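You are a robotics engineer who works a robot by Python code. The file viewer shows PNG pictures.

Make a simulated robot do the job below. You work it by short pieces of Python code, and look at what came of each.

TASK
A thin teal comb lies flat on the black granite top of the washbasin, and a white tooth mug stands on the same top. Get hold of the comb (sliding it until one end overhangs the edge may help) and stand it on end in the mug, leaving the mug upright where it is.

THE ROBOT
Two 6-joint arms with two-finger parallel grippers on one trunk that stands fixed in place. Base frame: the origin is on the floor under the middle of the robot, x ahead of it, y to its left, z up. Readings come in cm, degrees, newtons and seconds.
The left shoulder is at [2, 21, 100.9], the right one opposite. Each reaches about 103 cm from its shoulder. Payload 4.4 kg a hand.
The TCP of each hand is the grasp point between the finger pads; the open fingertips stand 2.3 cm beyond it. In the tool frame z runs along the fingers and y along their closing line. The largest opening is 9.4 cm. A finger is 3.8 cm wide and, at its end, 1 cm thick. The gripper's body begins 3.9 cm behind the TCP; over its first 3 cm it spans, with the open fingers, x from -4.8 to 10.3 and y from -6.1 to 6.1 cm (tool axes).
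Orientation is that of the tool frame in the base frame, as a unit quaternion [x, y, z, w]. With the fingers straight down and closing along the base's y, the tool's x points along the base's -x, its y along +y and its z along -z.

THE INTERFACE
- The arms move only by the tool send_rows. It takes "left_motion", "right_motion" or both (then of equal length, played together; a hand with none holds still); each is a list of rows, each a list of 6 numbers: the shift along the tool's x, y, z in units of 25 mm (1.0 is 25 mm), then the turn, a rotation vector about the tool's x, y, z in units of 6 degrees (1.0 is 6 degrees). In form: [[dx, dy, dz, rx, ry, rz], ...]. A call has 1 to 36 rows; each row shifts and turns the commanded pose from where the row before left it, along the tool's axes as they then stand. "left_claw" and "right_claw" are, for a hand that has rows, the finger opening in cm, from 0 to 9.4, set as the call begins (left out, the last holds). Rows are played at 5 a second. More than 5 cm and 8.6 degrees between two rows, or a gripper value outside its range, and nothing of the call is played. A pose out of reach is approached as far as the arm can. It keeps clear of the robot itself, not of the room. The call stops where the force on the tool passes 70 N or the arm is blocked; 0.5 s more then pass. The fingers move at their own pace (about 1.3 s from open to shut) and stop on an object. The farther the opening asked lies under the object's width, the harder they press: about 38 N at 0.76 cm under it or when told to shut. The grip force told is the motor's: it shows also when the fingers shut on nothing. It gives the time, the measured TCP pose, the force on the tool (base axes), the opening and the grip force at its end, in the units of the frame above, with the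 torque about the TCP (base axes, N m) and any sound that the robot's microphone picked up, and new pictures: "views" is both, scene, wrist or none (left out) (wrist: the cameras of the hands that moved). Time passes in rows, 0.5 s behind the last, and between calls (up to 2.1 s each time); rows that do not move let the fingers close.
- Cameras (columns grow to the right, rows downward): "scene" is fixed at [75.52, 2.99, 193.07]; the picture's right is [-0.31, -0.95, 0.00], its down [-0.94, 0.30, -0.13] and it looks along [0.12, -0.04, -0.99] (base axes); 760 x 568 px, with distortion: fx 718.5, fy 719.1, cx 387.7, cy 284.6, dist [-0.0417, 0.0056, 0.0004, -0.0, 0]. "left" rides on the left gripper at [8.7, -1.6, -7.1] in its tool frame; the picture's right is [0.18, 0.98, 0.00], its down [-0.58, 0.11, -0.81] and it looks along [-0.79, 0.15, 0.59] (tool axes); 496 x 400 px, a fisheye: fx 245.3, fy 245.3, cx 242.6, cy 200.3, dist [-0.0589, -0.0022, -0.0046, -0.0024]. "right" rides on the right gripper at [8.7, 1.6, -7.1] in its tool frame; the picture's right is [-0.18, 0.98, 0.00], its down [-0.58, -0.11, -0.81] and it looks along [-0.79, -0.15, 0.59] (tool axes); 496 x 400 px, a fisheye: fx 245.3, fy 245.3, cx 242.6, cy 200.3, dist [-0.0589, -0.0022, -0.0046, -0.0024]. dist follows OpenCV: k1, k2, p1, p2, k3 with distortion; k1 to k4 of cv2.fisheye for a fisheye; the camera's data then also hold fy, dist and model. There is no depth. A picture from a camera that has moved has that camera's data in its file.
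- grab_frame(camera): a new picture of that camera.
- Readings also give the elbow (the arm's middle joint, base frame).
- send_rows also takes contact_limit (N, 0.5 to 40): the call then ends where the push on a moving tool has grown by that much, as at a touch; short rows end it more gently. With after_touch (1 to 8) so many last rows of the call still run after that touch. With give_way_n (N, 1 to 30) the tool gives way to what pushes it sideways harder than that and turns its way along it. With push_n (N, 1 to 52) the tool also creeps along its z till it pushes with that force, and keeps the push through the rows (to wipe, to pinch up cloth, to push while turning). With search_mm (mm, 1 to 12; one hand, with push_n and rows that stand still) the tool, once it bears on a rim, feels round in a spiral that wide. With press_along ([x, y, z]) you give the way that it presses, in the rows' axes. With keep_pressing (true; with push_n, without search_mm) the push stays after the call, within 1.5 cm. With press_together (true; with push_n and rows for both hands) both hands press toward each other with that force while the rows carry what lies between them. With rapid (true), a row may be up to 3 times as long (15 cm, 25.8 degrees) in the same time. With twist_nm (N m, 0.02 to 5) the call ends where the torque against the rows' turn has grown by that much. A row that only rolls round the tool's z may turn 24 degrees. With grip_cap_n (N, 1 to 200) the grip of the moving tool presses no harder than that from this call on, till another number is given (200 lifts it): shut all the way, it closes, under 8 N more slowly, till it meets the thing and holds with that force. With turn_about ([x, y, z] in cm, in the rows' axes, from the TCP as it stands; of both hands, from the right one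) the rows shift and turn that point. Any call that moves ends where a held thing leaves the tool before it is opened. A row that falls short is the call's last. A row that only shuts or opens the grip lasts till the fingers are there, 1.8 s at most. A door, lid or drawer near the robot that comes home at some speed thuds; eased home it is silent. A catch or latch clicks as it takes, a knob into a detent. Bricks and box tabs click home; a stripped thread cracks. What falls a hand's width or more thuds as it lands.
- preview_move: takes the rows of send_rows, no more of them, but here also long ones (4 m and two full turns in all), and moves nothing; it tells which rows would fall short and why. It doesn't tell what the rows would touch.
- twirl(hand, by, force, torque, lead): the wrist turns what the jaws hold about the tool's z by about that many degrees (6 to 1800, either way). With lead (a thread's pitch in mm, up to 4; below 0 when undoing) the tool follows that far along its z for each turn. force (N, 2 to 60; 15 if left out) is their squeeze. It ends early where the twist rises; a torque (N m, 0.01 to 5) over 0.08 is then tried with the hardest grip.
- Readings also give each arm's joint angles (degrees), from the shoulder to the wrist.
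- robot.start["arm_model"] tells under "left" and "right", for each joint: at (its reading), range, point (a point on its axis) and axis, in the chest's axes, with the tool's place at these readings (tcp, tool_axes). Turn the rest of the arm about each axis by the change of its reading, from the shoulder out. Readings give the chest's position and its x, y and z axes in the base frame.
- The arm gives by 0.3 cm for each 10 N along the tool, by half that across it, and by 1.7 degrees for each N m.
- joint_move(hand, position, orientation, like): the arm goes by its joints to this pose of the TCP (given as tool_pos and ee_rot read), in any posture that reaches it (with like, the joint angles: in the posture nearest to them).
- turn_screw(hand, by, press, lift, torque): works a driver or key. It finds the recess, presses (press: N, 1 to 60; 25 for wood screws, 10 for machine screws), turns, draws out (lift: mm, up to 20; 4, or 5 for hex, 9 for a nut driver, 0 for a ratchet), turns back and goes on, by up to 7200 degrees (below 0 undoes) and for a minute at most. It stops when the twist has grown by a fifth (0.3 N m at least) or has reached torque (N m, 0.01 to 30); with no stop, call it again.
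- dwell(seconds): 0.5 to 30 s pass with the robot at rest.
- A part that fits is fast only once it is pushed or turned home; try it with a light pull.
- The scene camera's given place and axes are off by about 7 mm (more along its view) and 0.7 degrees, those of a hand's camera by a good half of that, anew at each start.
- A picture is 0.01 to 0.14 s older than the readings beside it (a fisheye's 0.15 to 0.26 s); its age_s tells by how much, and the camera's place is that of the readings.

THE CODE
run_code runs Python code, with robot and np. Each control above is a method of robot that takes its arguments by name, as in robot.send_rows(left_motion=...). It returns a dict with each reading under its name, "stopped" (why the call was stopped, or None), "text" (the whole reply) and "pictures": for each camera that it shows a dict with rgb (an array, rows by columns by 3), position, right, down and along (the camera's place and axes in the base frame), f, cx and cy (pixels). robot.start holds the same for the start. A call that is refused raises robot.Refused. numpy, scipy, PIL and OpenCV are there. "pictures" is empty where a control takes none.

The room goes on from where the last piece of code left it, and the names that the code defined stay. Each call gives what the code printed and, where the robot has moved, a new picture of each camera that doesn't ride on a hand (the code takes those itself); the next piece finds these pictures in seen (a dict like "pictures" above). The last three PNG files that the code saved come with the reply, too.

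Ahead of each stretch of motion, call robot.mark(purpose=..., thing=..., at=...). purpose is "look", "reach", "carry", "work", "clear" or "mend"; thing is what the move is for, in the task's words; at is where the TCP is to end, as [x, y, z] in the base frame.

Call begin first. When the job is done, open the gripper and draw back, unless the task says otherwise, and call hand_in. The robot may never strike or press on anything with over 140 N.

Request:
begin()

```text
The code runs in /workdir/runs/start0.
t: 0.0
left_tool_pos: [39.97, 20.36, 122.78]
left_ee_rot: [0.001, 1.0, 0.0, 0.001]
left_wrist_force: [-0.4, -0.6, 1.0]
left_torque: [-0.01, 0.0, -0.01]
left_opening: 9.4
left_grasp_force: 0.0
left_joint angles: [-30.0, -0.4, 0.0, 115.0, -17.8, 76.4, 35.8]
left_elbow: [5.08, 35.03, 145.37]
right_tool_pos: [62.46, -21.06, 124.43]
right_ee_rot: [0.0, 1.0, 0.0, 0.0]
right_wrist_force: [-0.1, -0.6, 0.1]
right_torque: [-0.02, -0.03, 0.01]
right_opening: 9.4
right_grasp_force: 0.0
right_joint angles: [-19.2, 25.9, 0.0, 76.1, -19.0, 85.1, 22.0]
right_elbow: [24.77, -27.23, 141.3]
chest position: [-0.05, 0.08, 100.85]
chest axes: [[1.0, 0.0, 0.0], [0.0, 1.0, 0.0], [0.0, 0.0, 1.0]]
at 0 s; pictures: scene
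```

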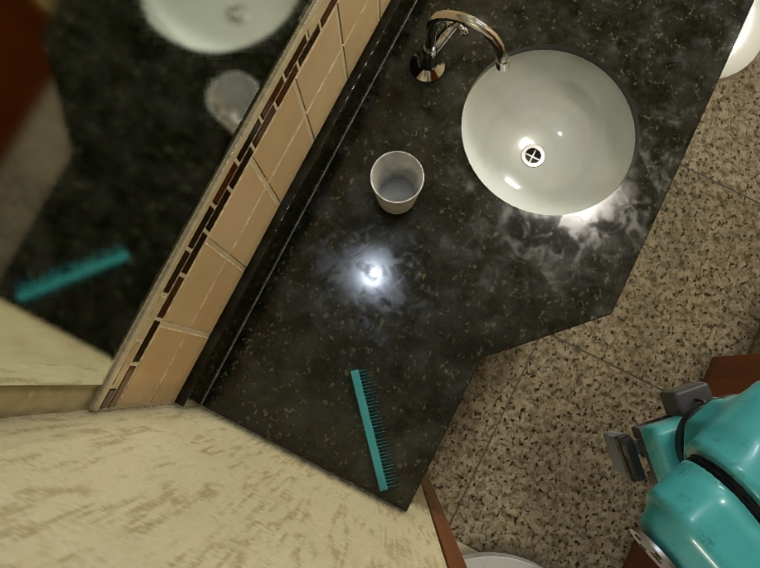

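```python
import cv2
from PIL import Image
print(robot.start.keys())
print(robot.start['arm_model'])
P={}
for c in ['scene','left','right']:
    r=robot.grab_frame(camera=c)
    p=r['pictures'][c]; P[c]=p
    print(c,{k:v for k,v in p.items() if k!='rgb'})
    im=Image.fromarray(p['rgb']); im=im.resize((im.width*2,im.height*2),Image.LANCZOS); im.save(c+'0.png')
```

```text
dict_keys(['stopped', 'text', 't', 'left_tool_pos', 'left_ee_rot', 'left_wrist_force', 'left_torque', 'left_opening', 'left_grasp_force', 'left_joint angles', 'left_elbow', 'right_tool_pos', 'right_ee_rot', 'right_wrist_force', 'right_torque', 'right_opening', 'right_grasp_force', 'right_joint angles', 'right_elbow', 'chest position', 'chest axes', 'pictures', 'arm_model'])
{'left': {'at': [-30.03, -0.44, 0.0, 115.05, -17.75, 76.4, 35.81], 'range': [[-129.0, 129.0], [-84.0, 118.0], [0.0, 0.0], [2.0, 147.0], [-164.0, 164.0], [-115.0, 115.0], [-172.0, 172.0]], 'point': [[2.0, 14.84, -16.77], [2.0, 20.96, 0.0], [1.91, 25.82, 13.16], [5.24, 35.25, 44.6], [16.05, 28.96, 45.6], [40.02, 20.32, 39.68], [40.02, 20.32, 32.68]], 'axis': [[0.0, 0.3429, 0.9394], [0.5005, 0.8133, -0.2969], [0.0, 0.0, 0.0], [0.5005, 0.8133, -0.2969], [-0.7871, 0.5702, 0.2352], [0.5866, 0.8099, -0.0006], [0.0004, 0.0004, 1.0]], 'slides': [False, False, False, False, False, False, False], 'tcp': [40.01, 20.31, 21.98], 'tool_axes': [[-1.0, 0.0019, 0.0004], [0.0019, 1.0, -0.0004], [-0.0004, -0.0004, -1.0]]}, 'right': {'at': [-19.17, 25.88, 0.0, 76.08, -18.97, 85.14, 21.98], 'range': [[-129.0, 129.0], [-84.0, 118.0], [0.0, 0.0], [2.0, 147.0], [-164.0, 164.0], [-115.0, 115.0], [-172.0, 172.0]], 'point': [[2.0, -14.84, -16.77], [2.0, -20.96, 0.0], [7.78, -23.4, 12.55], [24.77, -27.34, 40.55], [36.52, -24.03, 43.41], [62.44, -21.19, 41.28],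 [62.44, -21.19, 34.28]], 'axis': [[0.0, 0.3429, -0.9394], [-0.3284, 0.8873, 0.3239], [0.0, 0.0, 0.0], [-0.3284, 0.8873, 0.3239], [0.924, 0.3729, -0.0846], [-0.3742, 0.9273, 0.0001], [0.0001, 0.0001, -1.0]], 'slides': [False, False, False, False, False, False, False], 'tcp': [62.44, -21.19, 23.58], 'tool_axes': [[-1.0, 0.0002, -0.0001], [0.0002, 1.0, 0.0001], [0.0001, 0.0001, -1.0]]}}
scene {'position': array([ 75.52,   2.99, 193.07]), 'right': array([-0.3063, -0.9519,  0.    ]), 'down': array([-0.9441,  0.3037, -0.1284]), 'along': array([ 0.1222, -0.0393, -0.9917]), 'f': 718.5, 'cx': 387.7, 'cy': 284.6, 'fy': 719.1, 'dist': array([-0.0417,  0.0056,  0.0004, -0.    ,  0.    ]), 'model': 'radial', 'age_s': 0.093}
left {'position': array([ 31.37,  18.82, 130.03]), 'right': array([-1.822e-01,  9.833e-01,  8.000e-04]), 'down': array([0.5829, 0.1073, 0.8055]), 'along': array([ 0.7919,  0.1472, -0.5926]), 'f': 245.3, 'cx': 242.6, 'cy': 200.3, 'fy': 245.3, 'dist': array([-0.0589, -0.0022, -0.0046, -0.0024]), 'model': 'fisheye', 'age_s': 0.187}
right {'position': array([ 53.67, -19.6 , 131.58]), 'right': array([ 0.1844,  0.9829, -0.001 ]), 'down': array([ 0.5817, -0.1084,  0.8061]), 'along': array([ 0.7922, -0.1492, -0.5918]), 'f': 245.3, 'cx': 242.6, 'cy': 200.3, 'fy': 245.3, 'dist': array([-0.0589, -0.0022, -0.0046, -0.0024]), 'model': 'fisheye', 'age_s': 0.214}
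at 0 s; pictures: scene0.png, left0.png, right0.png
```

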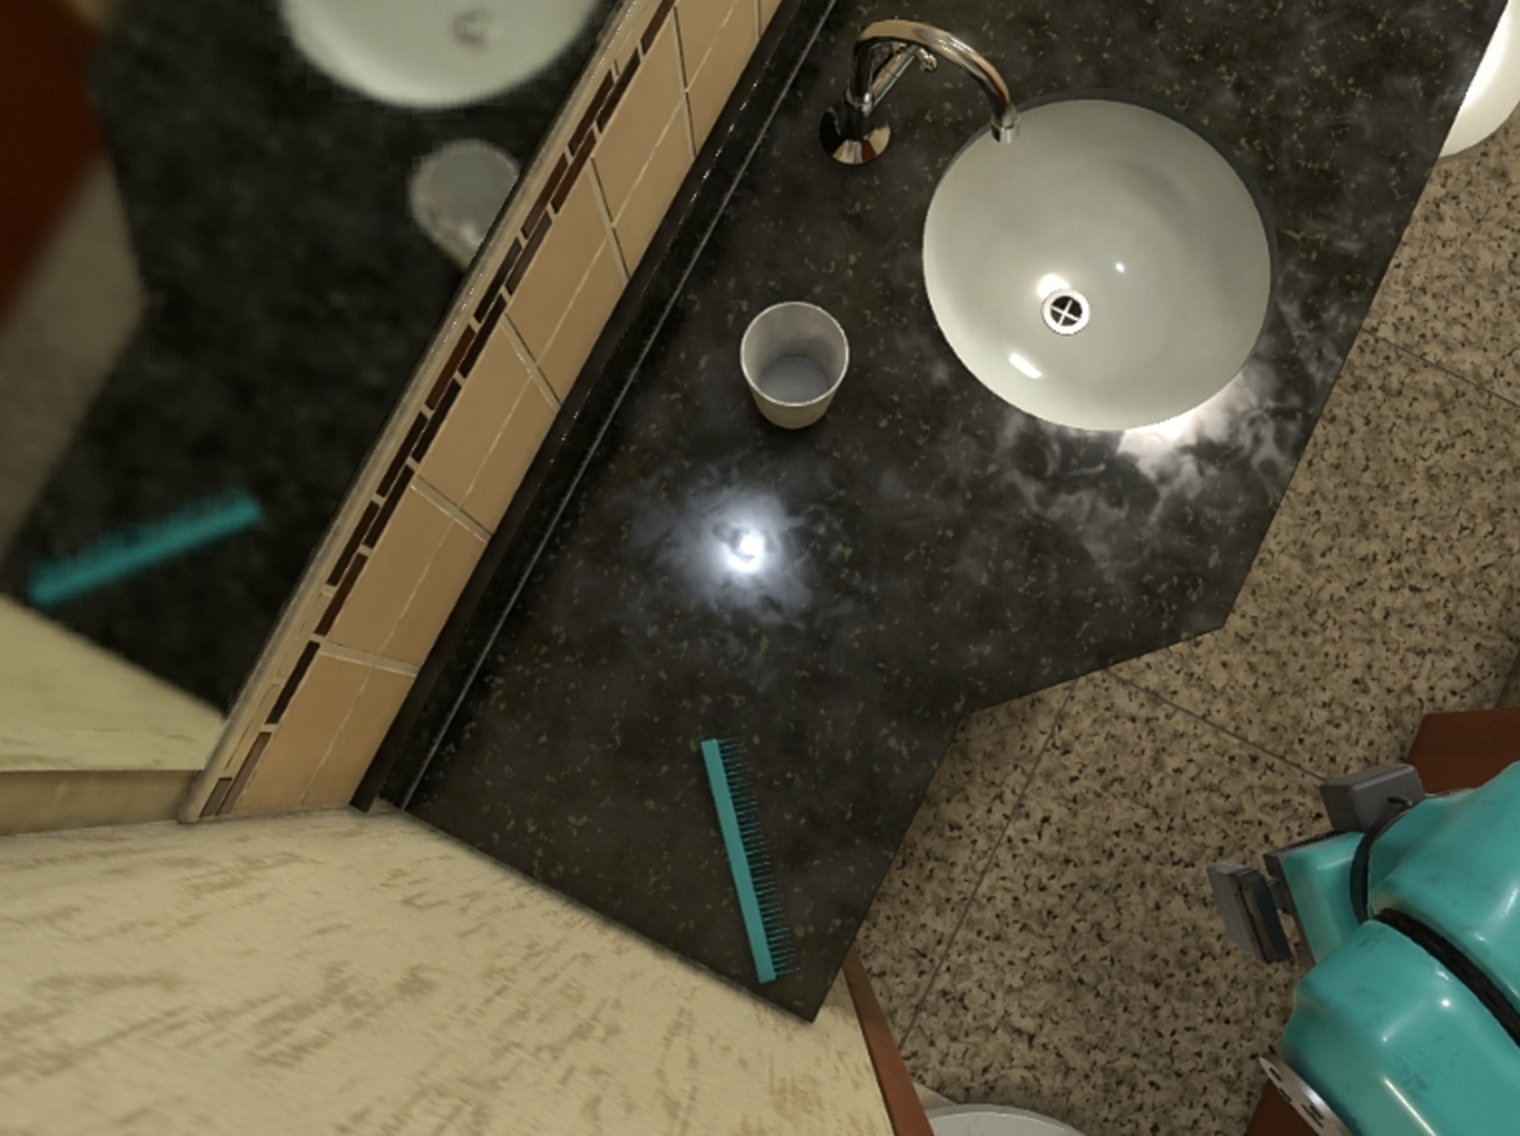

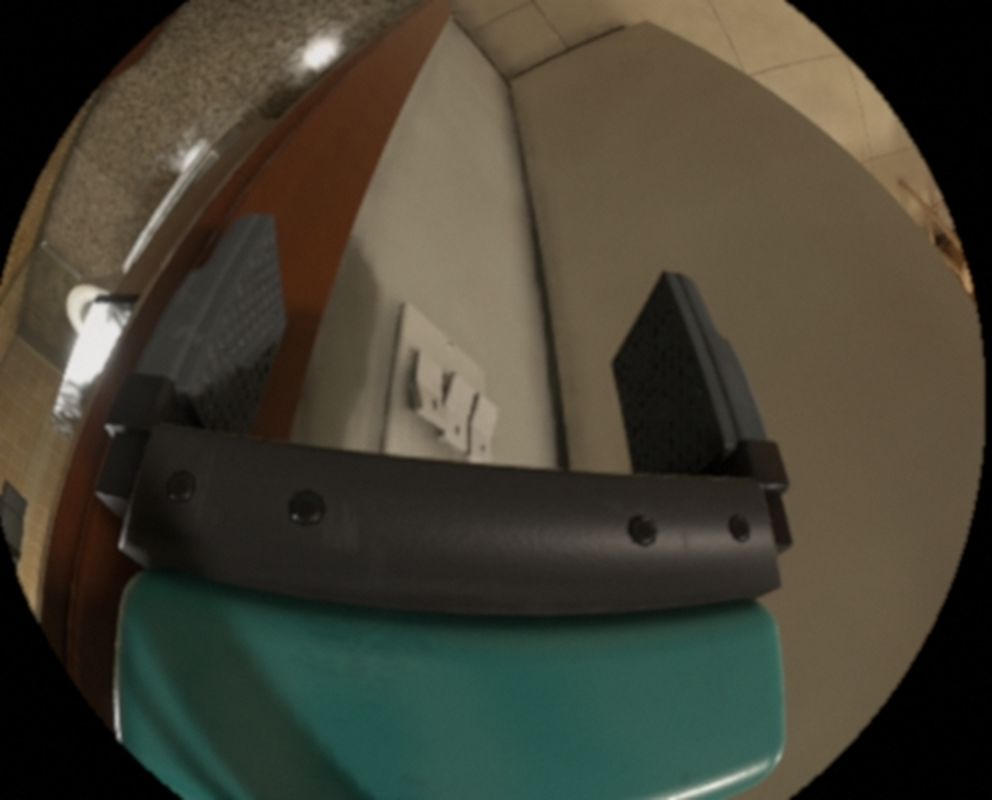

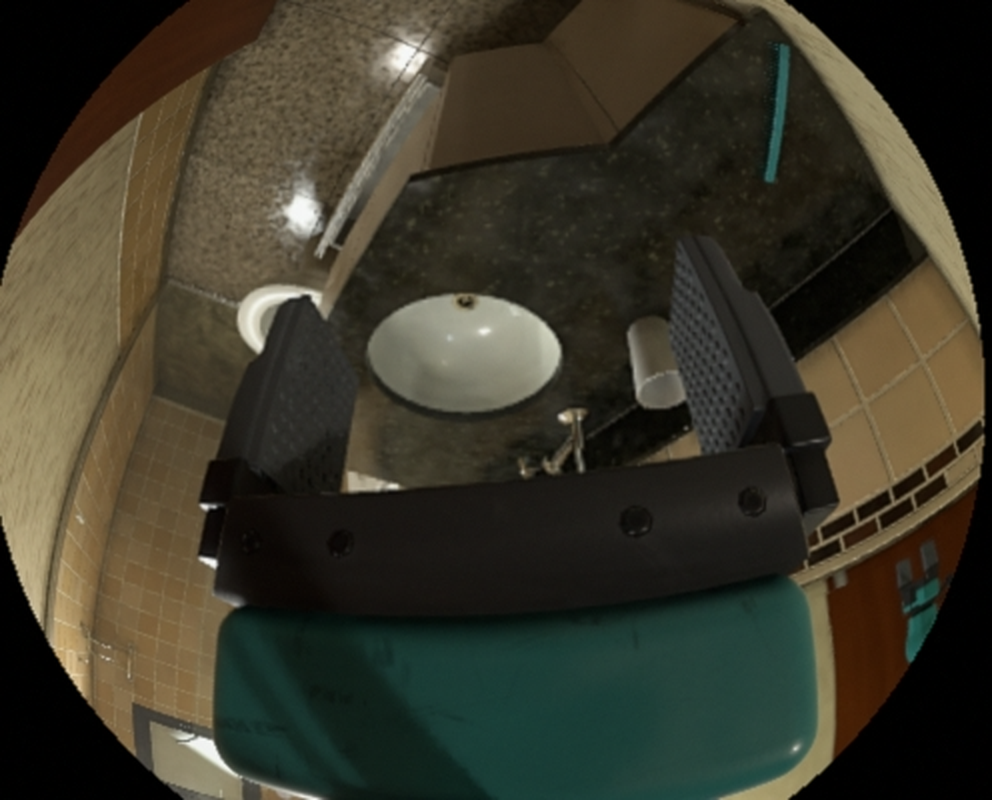

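```python
from scipy.spatial.transform import Rotation as R
def K(p): return np.array([[p['f'],0,p['cx']],[0,p['fy'],p['cy']],[0,0,1.]])
def Rc(p): return np.stack([p['right'],p['down'],p['along']],1)
def ray(p,uv):
    uv=np.array(uv,float).reshape(-1,1,2)
    if p['model']=='fisheye':
        x=(uv[:,0,0]-p['cx'])/p['f']; y=(uv[:,0,1]-p['cy'])/p['fy']
        td=np.hypot(x,y); k=p['dist']; th=td.copy()
        for i in range(30):
            f=th*(1+k[0]*th**2+k[1]*th**4+k[2]*th**6+k[3]*th**8)-td
            df=1+3*k[0]*th**2+5*k[1]*th**4+7*k[2]*th**6+9*k[3]*th**8
            th-=f/df
        d=np.stack([np.sin(th)*x/np.maximum(td,1e-9),np.sin(th)*y/np.maximum(td,1e-9),np.cos(th)],1)
    else:
        n=cv2.undistortPoints(uv,K(p),np.array(p['dist']))[:,0]
        d=np.c_[n,np.ones(len(n))]
    d=d@Rc(p).T
    d/=np.linalg.norm(d,axis=1)[:,None]
    return d[0] if len(d)==1 else d
def proj(p,X):
    X=np.atleast_2d(np.array(X,float)); c=(X-p['position'])@Rc(p)
    if p['model']=='fisheye':
        r=np.hypot(c[:,0],c[:,1]); th=np.arctan2(r,c[:,2]); k=p['dist']
        td=th*(1+k[0]*th**2+k[1]*th**4+k[2]*th**6+k[3]*th**8)
        o=np.stack([p['cx']+p['f']*td*c[:,0]/np.maximum(r,1e-9),p['cy']+p['fy']*td*c[:,1]/np.maximum(r,1e-9)],1)
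    else:
        o=cv2.projectPoints(c,np.zeros(3),np.zeros(3),K(p),np.array(p['dist']))[0][:,0]
    return o
def onz(p,uv,z):
    d=np.atleast_2d(ray(p,uv)); t=(z-p['position'][2])/d[:,2]
    o=p['position']+d*t[:,None]
    return o[0] if len(o)==1 else o
def tri(obs):
    A=np.zeros((3,3));b=np.zeros(3)
    for p,uv in obs:
        d=ray(p,uv);M=np.eye(3)-np.outer(d,d);A+=M;b+=M@p['position']
    X=np.linalg.solve(A,b)
    res=[np.linalg.norm(np.cross(X-p['position'],ray(p,uv))) for p,uv in obs]
    return X.round(2),np.round(res,2)
def crop(p,x0,y0,x1,y1,s,name,gamma=1.0):
    a=p['rgb'][y0:y1,x0:x1].astype(float)/255
    a=(a**gamma*255).astype(np.uint8)
    a=cv2.resize(a,None,fx=s,fy=s,interpolation=cv2.INTER_CUBIC)
    st=10 if s>=6 else 20 if s>=3 else 50
    for x in range((x0//st+1)*st,x1,st):
        X=int((x-x0+0.5)*s); cv2.line(a,(X,0),(X,8),(255,255,0),1); cv2.putText(a,str(x),(X-12,20),0,0.38,(255,255,0),1)
    for y in range((y0//st+1)*st,y1,st):
        Y=int((y-y0+0.5)*s); cv2.line(a,(0,Y),(8,Y),(255,255,0),1); cv2.putText(a,str(y),(10,Y+4),0,0.38,(255,255,0),1)
    Image.fromarray(a).save(name)
S=P['scene'];R0=P['right'];L0=P['left']
crop(S,330,350,470,530,6,'a.png',0.7)
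crop(R0,280,0,430,110,8,'b.png',0.7)
crop(R0,270,130,370,250,8,'c.png',0.7)
```

```text
at 0 s; pictures: a.png, b.png, c.png
```

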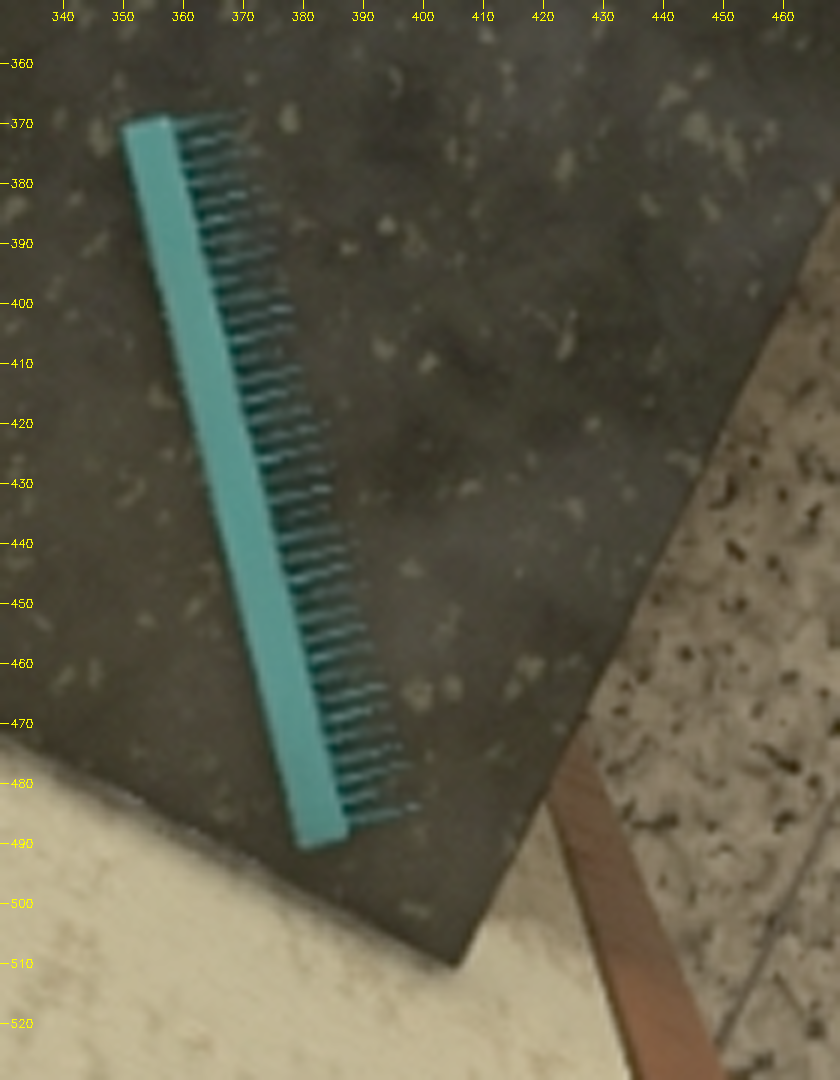

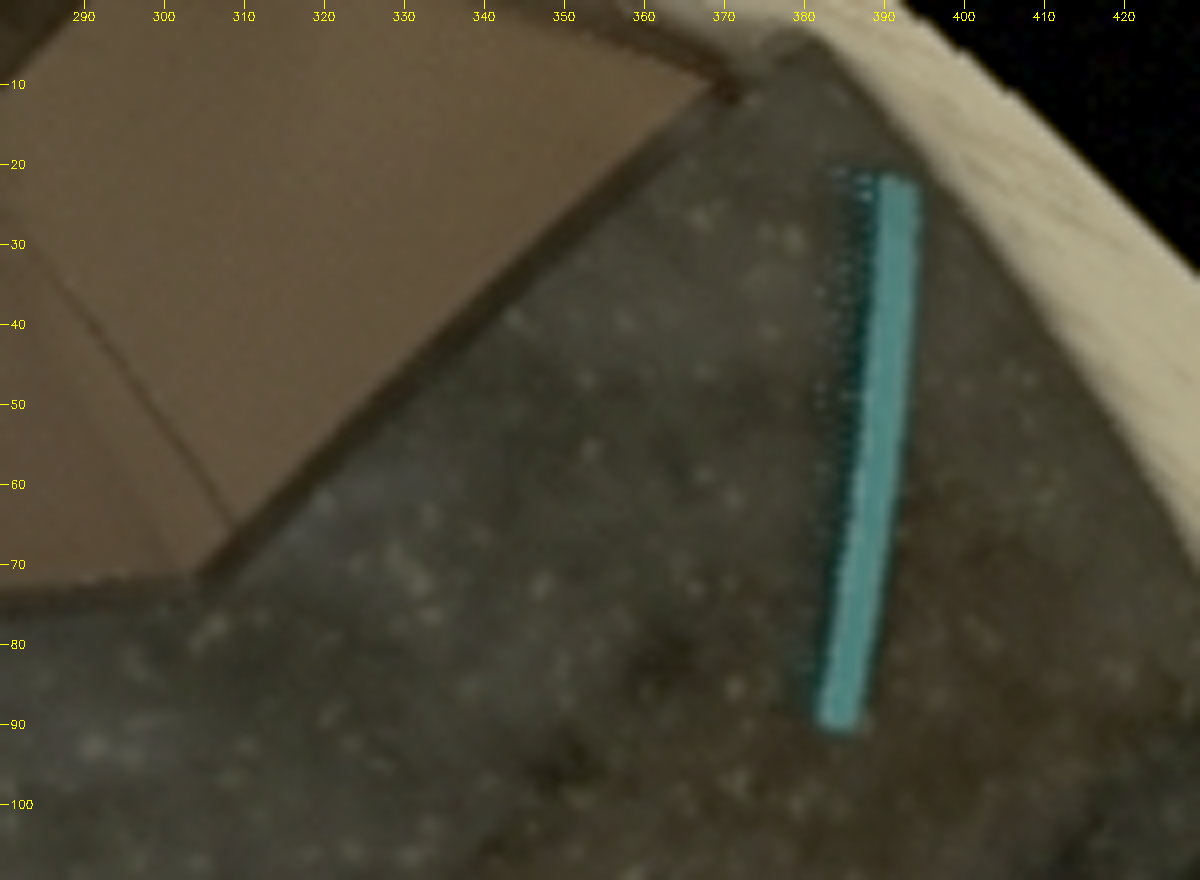

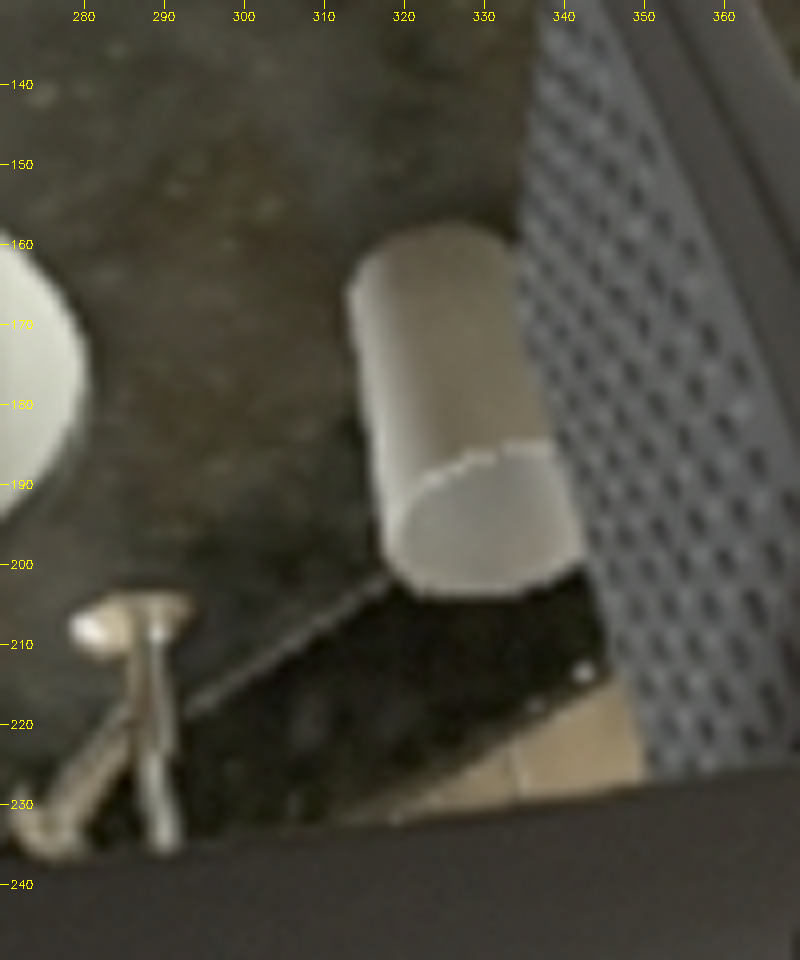

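```python
print('comb far',tri([(S,(353.7,369.6)),(R0,(384,91))]))
print('comb near',tri([(S,(383.3,490)),(R0,(392,21.8))]))
print('corner wall',tri([(S,(405.8,511)),(R0,(381,4))]))
print('corner in',tri([(S,(482,357)),(R0,(305.5,74))]))
print('corner out',tri([(S,(611.5,313)),(R0,(205.5,91))]))
print('mug rim',tri([(S,(397,177)),(R0,(330.5,194.7))]))
print('drain',tri([(S,(532.5,155.5)),(R0,(232.5,150))]))
print('tap base',tri([(S,(427.5,66)),(R0,(286,207))]))
crop(S,360,140,440,230,10,'a.png',0.8)
crop(S,440,280,640,400,6,'b.png',0.7)
crop(R0,150,0,330,170,6,'c.png',0.6)
```

```text
comb far (array([78.24,  7.26, 87.75]), array([0.13, 0.13]))
comb near (array([60.59,  8.44, 87.55]), array([0.1, 0.1]))
corner wall (array([56.73,  6.29, 87.  ]), array([0.12, 0.12]))
corner in (array([ 74.16, -11.08,  87.61]), array([0.03, 0.03]))
corner out (array([ 74.36, -30.92,  88.83]), array([0.07, 0.07]))
mug rim (array([101.21,  -6.78,  97.19]), array([0.21, 0.21]))
drain (array([103.83, -32.25,  74.08]), array([0.04, 0.04]))
tap base (array([119.31, -17.66,  87.1 ]), array([0.07, 0.07]))
at 0 s; pictures: a.png, b.png, c.png
```

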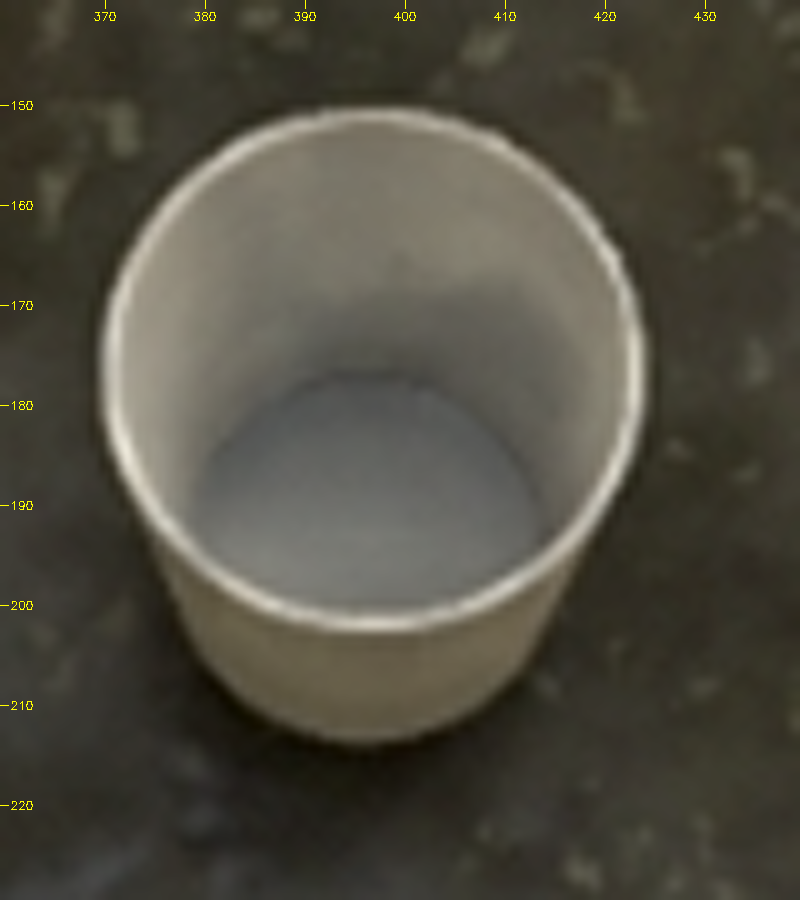

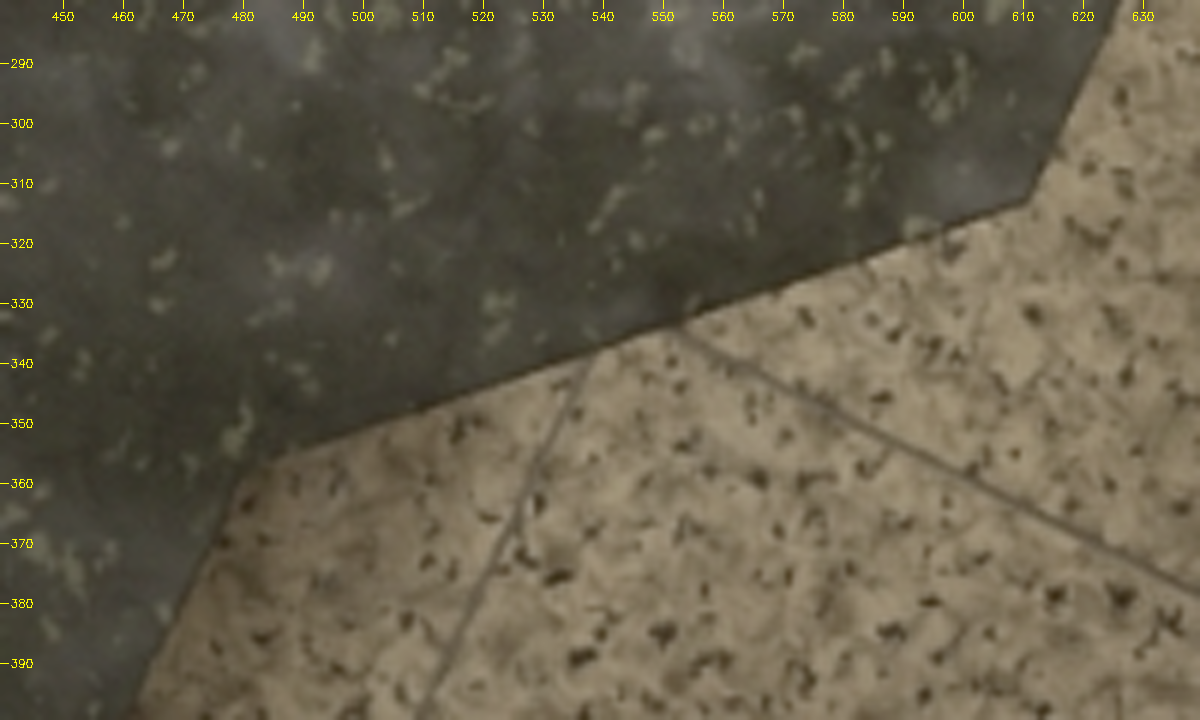

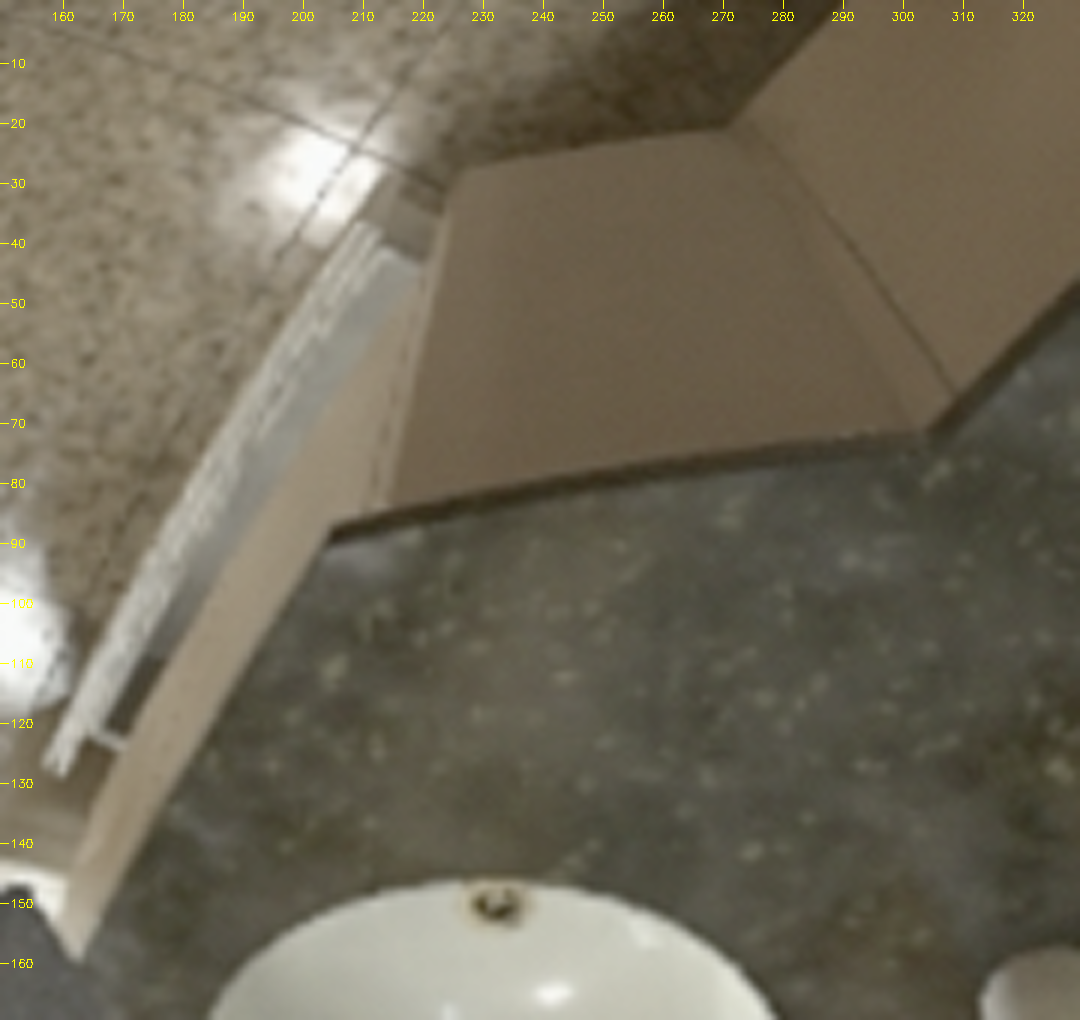

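```python
def topmap(p,z,x0,x1,y0,y1,s,name,gamma=0.7):
    xs=np.arange(x1,x0,-1/s); ys=np.arange(y1,y0,-1/s)
    X,Y=np.meshgrid(xs,ys,indexing='ij')
    uv=proj(p,np.c_[X.ravel(),Y.ravel(),np.full(X.size,z)]).astype(np.float32)
    a=cv2.remap(p['rgb'],uv[:,0].reshape(X.shape),uv[:,1].reshape(X.shape),cv2.INTER_CUBIC)
    a=((a/255.)**gamma*255).astype(np.uint8)
    st=10 if s<20 else 2
    for x in range(int(np.ceil(x0/st))*st,int(x1),st):
        r=int((x1-x)*s); cv2.line(a,(0,r),(12,r),(255,255,0),1); cv2.putText(a,str(x),(14,r+4),0,0.4,(255,255,0),1)
        for y in range(int(np.ceil(y0/st))*st,int(y1),st):
            cv2.circle(a,(int((y1-y)*s),r),1,(255,0,0),-1)
    for y in range(int(np.ceil(y0/st))*st,int(y1),st):
        c=int((y1-y)*s); cv2.line(a,(c,0),(c,12),(255,255,0),1); cv2.putText(a,str(y),(c-10,25),0,0.4,(255,255,0),1)
    if name: Image.fromarray(a).save(name)
    return a
topmap(S,87.2,35,125,-60,45,10,'a.png')
crop(S,390,450,500,568,8,'b.png',0.8)
crop(S,580,330,760,568,5,'c.png',0.8)
print('wall base',onz(S,[(405.8,511),(330,472.5),(203,405)],87.2))
for uv in [(435,529),(451,529),(449,566),(466,566),(426,473)]:
    d=ray(S,uv); print(uv,d[1]/d[0])
# left camera: vertical edges
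for nm,uvs in {'frame/wall':[(225,10),(178,110),(146,218)],'frame corner':[(195,15),(110,105),(40,230),(33,300)],'frame far':[(165,35),(100,105),(25,250)],'wall corner':[(255,40),(270,140),(282,230)]}.items():
    for uv in uvs:
        d=ray(L0,uv); print(nm,uv,np.degrees(np.arctan2(d[1],d[0])).round(1),onz(L0,uv,0).round(1))
```

```text
wall base [[56.65877373  6.33380747 87.2       ]
 [65.14200554 15.06469923 87.2       ]
 [79.97120726 29.87913616 87.2       ]]
(435, 529) -0.006485918480376099
(451, 529) 0.0873993015570875
(449, 566) 0.005253847466520984
(466, 566) 0.08514256268823307
(426, 473) 0.0731682405209516
frame/wall (225, 10) -17.4 [49.1 13.3  0. ]
frame/wall (178, 110) -16.3 [118.   -6.5   0. ]
frame/wall (146, 218) -15.8 [255.1 -44.5   0. ]
frame corner (195, 15) -42.5 [53.6 -1.5  0. ]
frame corner (110, 105) -41.3 [115.8 -55.3   0. ]
frame corner (40, 230) -42.2 [ 350.6 -270.5    0. ]
frame corner (33, 300) -39.8 [ 6055.8 -4997.      0. ]
frame far (165, 35) -45.2 [ 66.5 -16.6   0. ]
frame far (100, 105) -44.4 [115.6 -63.6   0. ]
frame far (25, 250) -44.5 [ 518.9 -460.5    0. ]
wall corner (255, 40) 21.1 [64.7 31.7  0. ]
wall corner (270, 140) 20.5 [133.2  56.9   0. ]
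wall corner (282, 230) 21.0 [251.1 103.4   0. ]
at 0 s; pictures: a.png, b.png, c.png
```

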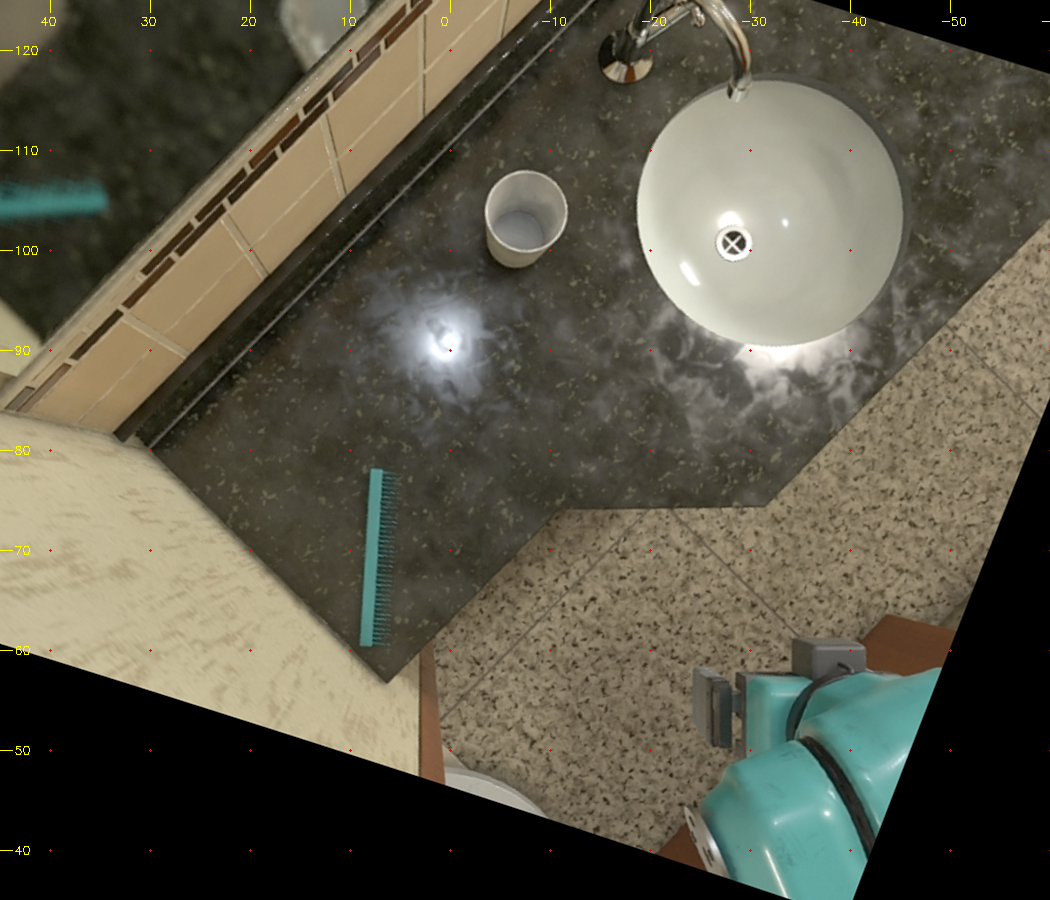

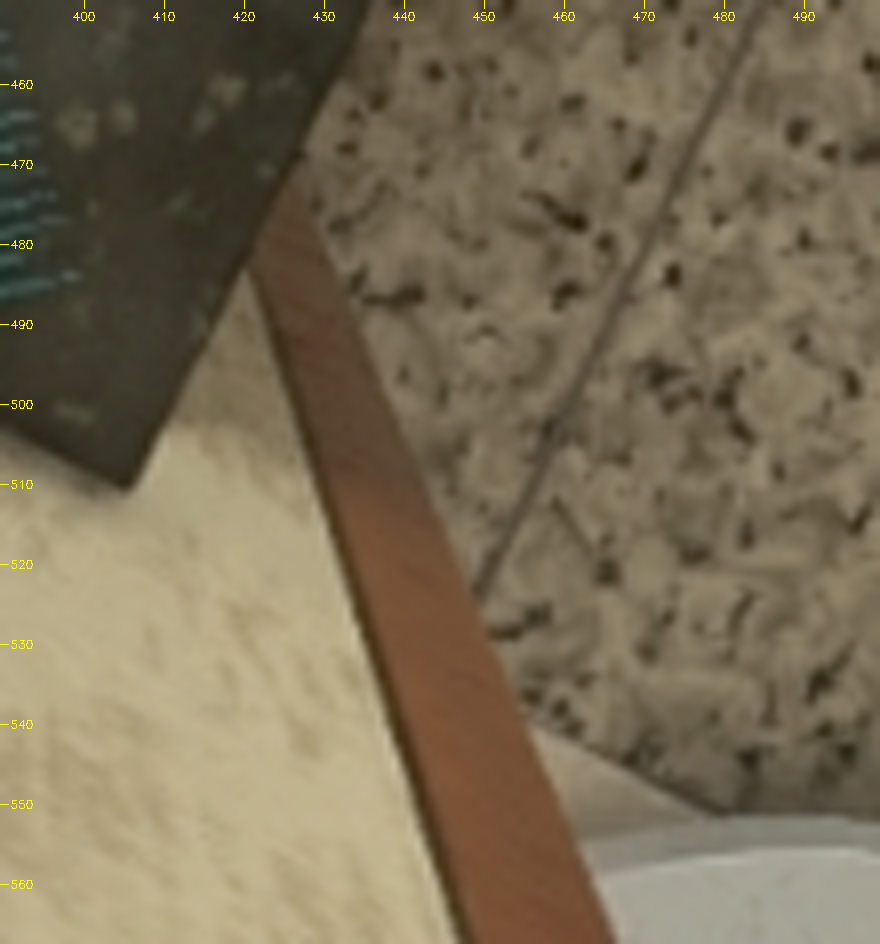

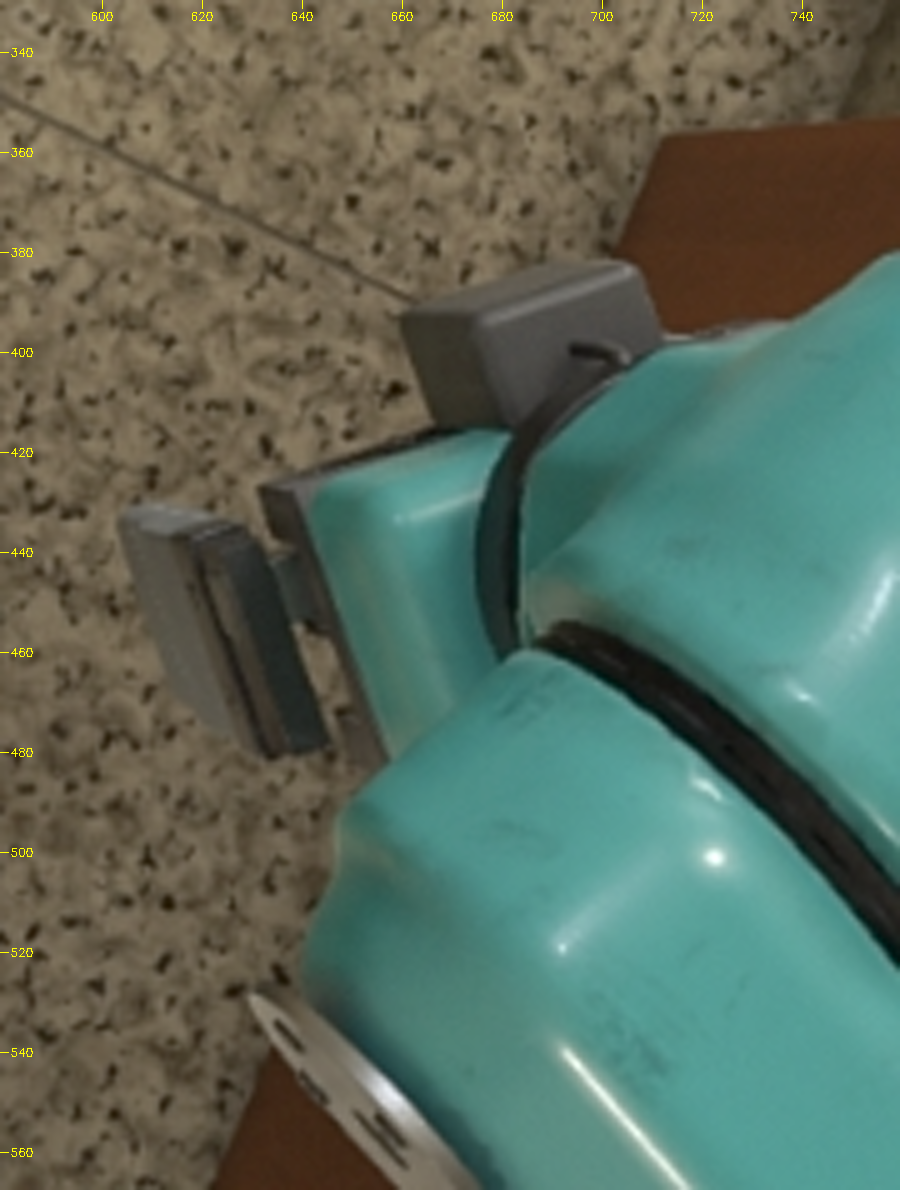

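```python
from scipy.optimize import least_squares
AM=robot.start['arm_model']['right']; CH=np.array(robot.start['chest position'])
def fk(q):
    Rm=np.eye(3); t=np.zeros(3); pts=[]; axs=[]
    for i in range(7):
        p=np.array(AM['point'][i]); a=np.array(AM['axis'][i])
        pts.append(Rm@p+t+CH); axs.append(Rm@a)
        if np.linalg.norm(a)>0.5:
            Ri=R.from_rotvec(a/np.linalg.norm(a)*np.radians(q[i]-AM['at'][i])).as_matrix()
            t=t+Rm@(p-Ri@p); Rm=Rm@Ri
    return Rm@np.array(AM['tcp'])+t+CH, Rm@np.array(AM['tool_axes']).T, np.array(pts), np.array(axs)
idx=[0,1,3,4,5,6]; rng=np.array(AM['range'])
def ik(pos,Rm,q0):
    def f(x):
        q=np.zeros(7); q[idx]=x; p,M,_,_=fk(q)
        return np.r_[p-pos,20*R.from_matrix(M@Rm.T).as_rotvec()]
    x0=np.clip(np.array(q0)[idx],rng[idx,0]+1e-3,rng[idx,1]-1e-3)
    s=least_squares(f,x0,bounds=(rng[idx,0],rng[idx,1]))
    q=np.zeros(7); q[idx]=s.x
    return q,np.linalg.norm(s.fun)
C0=np.array([51.2,0.9]); u1=np.array([1,1])/2**.5; u2=np.array([-1,1])/2**.5
def wd(P):
    d=np.atleast_2d(P)[:,:2]-C0; a=d@u1; b=d@u2
    return np.where((a>0)&(b>0),-np.minimum(a,b),np.hypot(np.minimum(a,0),np.minimum(b,0)))
def clear(q):
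    p,M,pts,ax=fk(q)
    s=np.linspace(0,38,39)[:,None]
    fa=pts[5]-s*ax[4]; d=wd(fa)
    body=np.array([[x,y,z] for x in(-4.8,4) for y in(-6.1,6.1) for z in(-3.9,-10)]+[[11,y,z] for y in(-1.5,4.5) for z in(-3.9,-10)])
    return dict(fore=round(d.min(),1),at=int(d.argmin()),elbow=round(wd(pts[3])[0],1),wrist=round(wd(pts[5])[0],1),body=round(wd(p+body@M.T).min(),1))
Rdown=np.array([[-1,0,0],[0,1,0],[0,0,-1.]])
def Rz(a): return R.from_euler('z',a,degrees=True).as_matrix()
def Ry(a): return R.from_euler('y',a,degrees=True).as_matrix()
def Rx(a): return R.from_euler('x',a,degrees=True).as_matrix()
q0=np.array(AM['at'])
cs=onz(S,[(349.8,370.5),(357.7,368.7),(370.5,367.5),(379.3,491),(387.5,488.8),(399.8,484)],87.5); print(cs.round(2))
for yaw in(-3.8,176.2):
  for tilt in(-10,0,5,10,15):
    M=Rz(-3.8)@Ry(tilt)@Rz(yaw+3.8)@Rdown
    tip=np.array([76.8,6.45,87.2]); pos=tip-2.3*M[:,2]
    for j7 in ([22] if yaw<90 else [-150,160]):
        qq=q0.copy(); qq[6]=j7
        q,e=ik(pos,M,qq); print(yaw,tilt,q.round(0),round(e,2),clear(q),fk(q)[2][3].round(1))
# overlay
a=S['rgb'].copy(); p,M,pts,ax=fk(q0)
for k in range(0,9):
    uv=proj(S,pts[5]+k*ax[5])[0]; print(k,uv.round(0))
```

```text
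[[78.2   7.94 87.5 ]
 [78.09  6.77 87.5 ]
 [77.69  4.93 87.5 ]
 [60.53  9.08 87.5 ]
 [60.47  7.86 87.5 ]
 [60.57  5.98 87.5 ]]
-3.8 -10 [-26.  65.   0.  68. -30.  51.  48.] 0.0 {'fore': np.float64(9.5), 'at': 25, 'elbow': np.float64(13.2), 'wrist': np.float64(11.6), 'body': np.float64(1.5)} [ 41.6  -8.2 122.5]
-3.8 0 [-25.  70.   0.  54. -20.  66.  39.] 0.0 {'fore': np.float64(10.2), 'at': 26, 'elbow': np.float64(11.3), 'wrist': np.float64(14.2), 'body': np.float64(2.9)} [ 43.   -6.9 118.9]
-3.8 5 [-25.  73.   0.  46. -16.  74.  36.] 0.0 {'fore': np.float64(10.3), 'at': 28, 'elbow': np.float64(10.3), 'wrist': np.float64(15.5), 'body': np.float64(3.4)} [ 43.7  -6.1 116.4]
-3.8 10 [-24.  77.   0.  36. -13.  84.  33.] 0.0 {'fore': np.float64(10.1), 'at': 29, 'elbow': np.float64(9.0), 'wrist': np.float64(16.8), 'body': np.float64(3.9)} [ 44.4  -5.1 113.1]
-3.8 15 [-24.  86.   0.  16. -11.  99.  30.] 0.0 {'fore': np.float64(8.9), 'at': 30, 'elbow': np.float64(7.1), 'wrist': np.float64(18.1), 'body': np.float64(4.4)} [ 45.   -2.9 106.2]
176.2 -10 [ -26.   65.    0.   68.  -30.   51. -132.] 0.0 {'fore': np.float64(9.5), 'at': 25, 'elbow': np.float64(13.2), 'wrist': np.float64(11.6), 'body': np.float64(5.0)} [ 41.6  -8.2 122.5]
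176.2 -10 [-19.  61.   0.  72.  10.  33. 172.] 12.46 {'fore': np.float64(15.8), 'at': 18, 'elbow': np.float64(17.9), 'wrist': np.float64(18.6), 'body': np.float64(8.3)} [ 42.4 -14.7 123.8]
176.2 0 [ -25.   70.    0.   54.  -20.   66. -141.] 0.0 {'fore': np.float64(10.2), 'at': 26, 'elbow': np.float64(11.3), 'wrist': np.float64(14.2), 'body': np.float64(6.5)} [ 43.   -6.9 118.9]
176.2 0 [-19.  65.   0.  60.   6.  52. 172.] 13.03 {'fore': np.float64(16.3), 'at': 22, 'elbow': np.float64(15.9), 'wrist': np.float64(20.9), 'body': np.float64(9.7)} [ 43.8 -13.2 120.7]
176.2 5 [ -25.   73.    0.   46.  -16.   74. -144.] 0.0 {'fore': np.float64(10.3), 'at': 28, 'elbow': np.float64(10.3), 'wrist': np.float64(15.5), 'body': np.float64(7.0)} [ 43.7  -6.1 116.4]
176.2 5 [-19.  69.   0.  52.   3.  63. 172.] 13.25 {'fore': np.float64(16.0), 'at': 25, 'elbow': np.float64(14.3), 'wrist': np.float64(21.9), 'body': np.float64(10.4)} [ 44.6 -11.8 118.2]
176.2 10 [ -24.   77.    0.   36.  -13.   84. -147.] 0.0 {'fore': np.float64(10.1), 'at': 29, 'elbow': np.float64(9.0), 'wrist': np.float64(16.8), 'body': np.float64(7.4)} [ 44.4  -5.1 113.1]
176.2 10 [-22.  92.   0.   2. -14. 104. 172.] 12.48 {'fore': np.float64(9.0), 'at': 30, 'elbow': np.float64(6.6), 'wrist': np.float64(19.8), 'body': np.float64(11.0)} [ 45.1  -2.3 101.2]
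176.2 15 [ -24.   86.    0.   16.  -11.   99. -150.] 0.0 {'fore': np.float64(8.9), 'at': 30, 'elbow': np.float64(7.1), 'wrist': np.float64(18.1), 'body': np.float64(7.9)} [ 45.   -2.9 106.2]
176.2 15 [-22.  93.   0.   2. -15. 106. 172.] 12.45 {'fore': np.float64(9.0), 'at': 30, 'elbow': np.float64(6.6), 'wrist': np.float64(19.8), 'body': np.float64(10.8)} [ 45.1  -2.3 101. ]
0 [771. 450.]
1 [761. 459.]
2 [751. 469.]
3 [740. 478.]
4 [730. 488.]
5 [720. 497.]
6 [709. 507.]
7 [699. 516.]
8 [688. 526.]
at 0 s; pictures: none, as the robot has not moved
```

```python
crop(R0,310,100,430,250,7,'a.png',0.55)
crop(L0,290,120,410,250,7,'b.png',0.55)
crop(R0,390,230,496,370,7,'c.png',0.6)
print('door leaf',onz(S,[(712,357),(622,568)],0))
def rows_from(poses,p0,M0):
    rows=[]
    for p,M in poses:
        rows.append(np.r_[M0.T@(p-p0)/2.5,np.degrees(R.from_matrix(M0.T@M).as_rotvec())/6].tolist()); p0,M0=p,M
    return rows
def pose(r): return np.array(r['right_tool_pos']),R.from_quat(r['right_ee_rot']).as_matrix()
def Mg(tilt,yaw=-3.8): return Rz(yaw)@Ry(tilt)@Rz(180)@Rdown
qf=np.array([-25,70,0,54,158,-66,39.])
for tip,tilt in [((76,-4,100),-10),((76,-4,100),-5),((76,-4,100),0),((77,2,95),0),((76.8,6.45,90),0),((76.8,6.45,87.2),0),((76.8,6.45,87.2),-3)]:
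    M=Mg(tilt); q,e=ik(np.array(tip)-2.3*M[:,2],M,qf); print(tip,tilt,q.round(1),round(e,2),clear(q))
print('insertion')
for z in(116,110,104.5):
  for tilt in(-90,-80,-70):
    for yaw in(-4,-12):
        M=Mg(tilt,yaw); tip=np.array([101.2,-6.8,z]); q,e=ik(tip-2.1*M[:,2],M,[-10,70,0,35,60,-20,100]); print(z,tilt,yaw,q.round(0),round(e,2),clear(q)['fore'])
```

```text
door leaf [[ 53.79131145 -81.92797915   0.        ]
 [  9.86417576 -39.97450845   0.        ]]
(76, -4, 100) -10 [-12.7  52.    0.   61.4 154.9 -63.2  25.5] 0.0 {'fore': np.float64(11.7), 'at': 19, 'elbow': np.float64(24.9), 'wrist': np.float64(18.4), 'body': np.float64(11.8)}
(76, -4, 100) -5 [-12.3  54.2   0.   56.7 157.6 -69.9  23.2] 0.0 {'fore': np.float64(11.9), 'at': 21, 'elbow': np.float64(24.0), 'wrist': np.float64(19.7), 'body': np.float64(12.6)}
(76, -4, 100) 0 [-11.9  56.8   0.   51.4 159.8 -77.   21.2] 0.0 {'fore': np.float64(12.1), 'at': 23, 'elbow': np.float64(23.1), 'wrist': np.float64(21.0), 'body': np.float64(13.4)}
(77, 2, 95) 0 [-14.6  64.3   0.   45.9 160.  -76.   24.3] 0.0 {'fore': np.float64(8.0), 'at': 25, 'elbow': np.float64(18.4), 'wrist': np.float64(17.5), 'body': np.float64(9.8)}
(76.8, 6.45, 90) 0 [-16.3  69.7   0.   43.7 159.9 -73.5  27. ] 0.0 {'fore': np.float64(5.0), 'at': 27, 'elbow': np.float64(15.2), 'wrist': np.float64(14.2), 'body': np.float64(6.5)}
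(76.8, 6.45, 87.2) 0 [-15.7  71.    0.   44.9 159.5 -70.9  27.4] 0.0 {'fore': np.float64(5.2), 'at': 27, 'elbow': np.float64(15.1), 'wrist': np.float64(14.2), 'body': np.float64(6.5)}
(76.8, 6.45, 87.2) -3 [-16.   69.4   0.   48.4 157.8 -66.5  28.9] 0.0 {'fore': np.float64(5.1), 'at': 26, 'elbow': np.float64(15.5), 'wrist': np.float64(13.4), 'body': np.float64(6.1)}
insertion
116 -90 -4 [-15.  68.   0.  24.  79. -19.  81.] 0.0 13.9
116 -90 -12 [-16.  73.   0.  16.  83. -28.  76.] 0.0 11.3
116 -80 -4 [-12.  70.   0.  17. 120. -22.  41.] 0.0 11.8
116 -80 -12 [-14.  77.   0.   2. 118. -33.  41.] 0.15 8.7
116 -70 -4 [-11.  75.   0.   4. 142. -35.  18.] 0.75 10.3
116 -70 -12 [-13.  76.   0.   3. 130. -39.  31.] 1.5 8.9
110 -90 -4 [-15.  70.   0.  31.  58. -22. 104.] 0.0 15.3
110 -90 -12 [-16.  73.   0.  24.  68. -30.  93.] 0.0 12.7
110 -80 -4 [-12.  70.   0.  25. 101. -20.  61.] 0.0 13.1
110 -80 -12 [-14.  73.   0.  18.  99. -29.  63.] 0.0 10.9
110 -70 -4 [-11.  73.   0.  15. 133. -28.  29.] 0.0 11.4
110 -70 -12 [-12.  79.   0.   2. 127. -38.  34.] 0.35 8.7
104.5 -90 -4 [-15.  73.   0.  35.  46. -26. 117.] 0.0 16.1
104.5 -90 -12 [-16.  76.   0.  28.  58. -32. 104.] 0.0 13.4
104.5 -80 -4 [-12.  72.   0.  29.  85. -20.  78.] 0.0 14.1
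104.5 -80 -12 [-14.  75.   0.  23.  87. -28.  77.] 0.0 11.9
104.5 -70 -4 [-10.  73.   0.  23. 122. -24.  41.] 0.0 12.4
104.5 -70 -12 [-12.  77.   0.  13. 117. -33.  47.] 0.0 10.1
at 0 s; pictures: a.png, b.png, c.png
```

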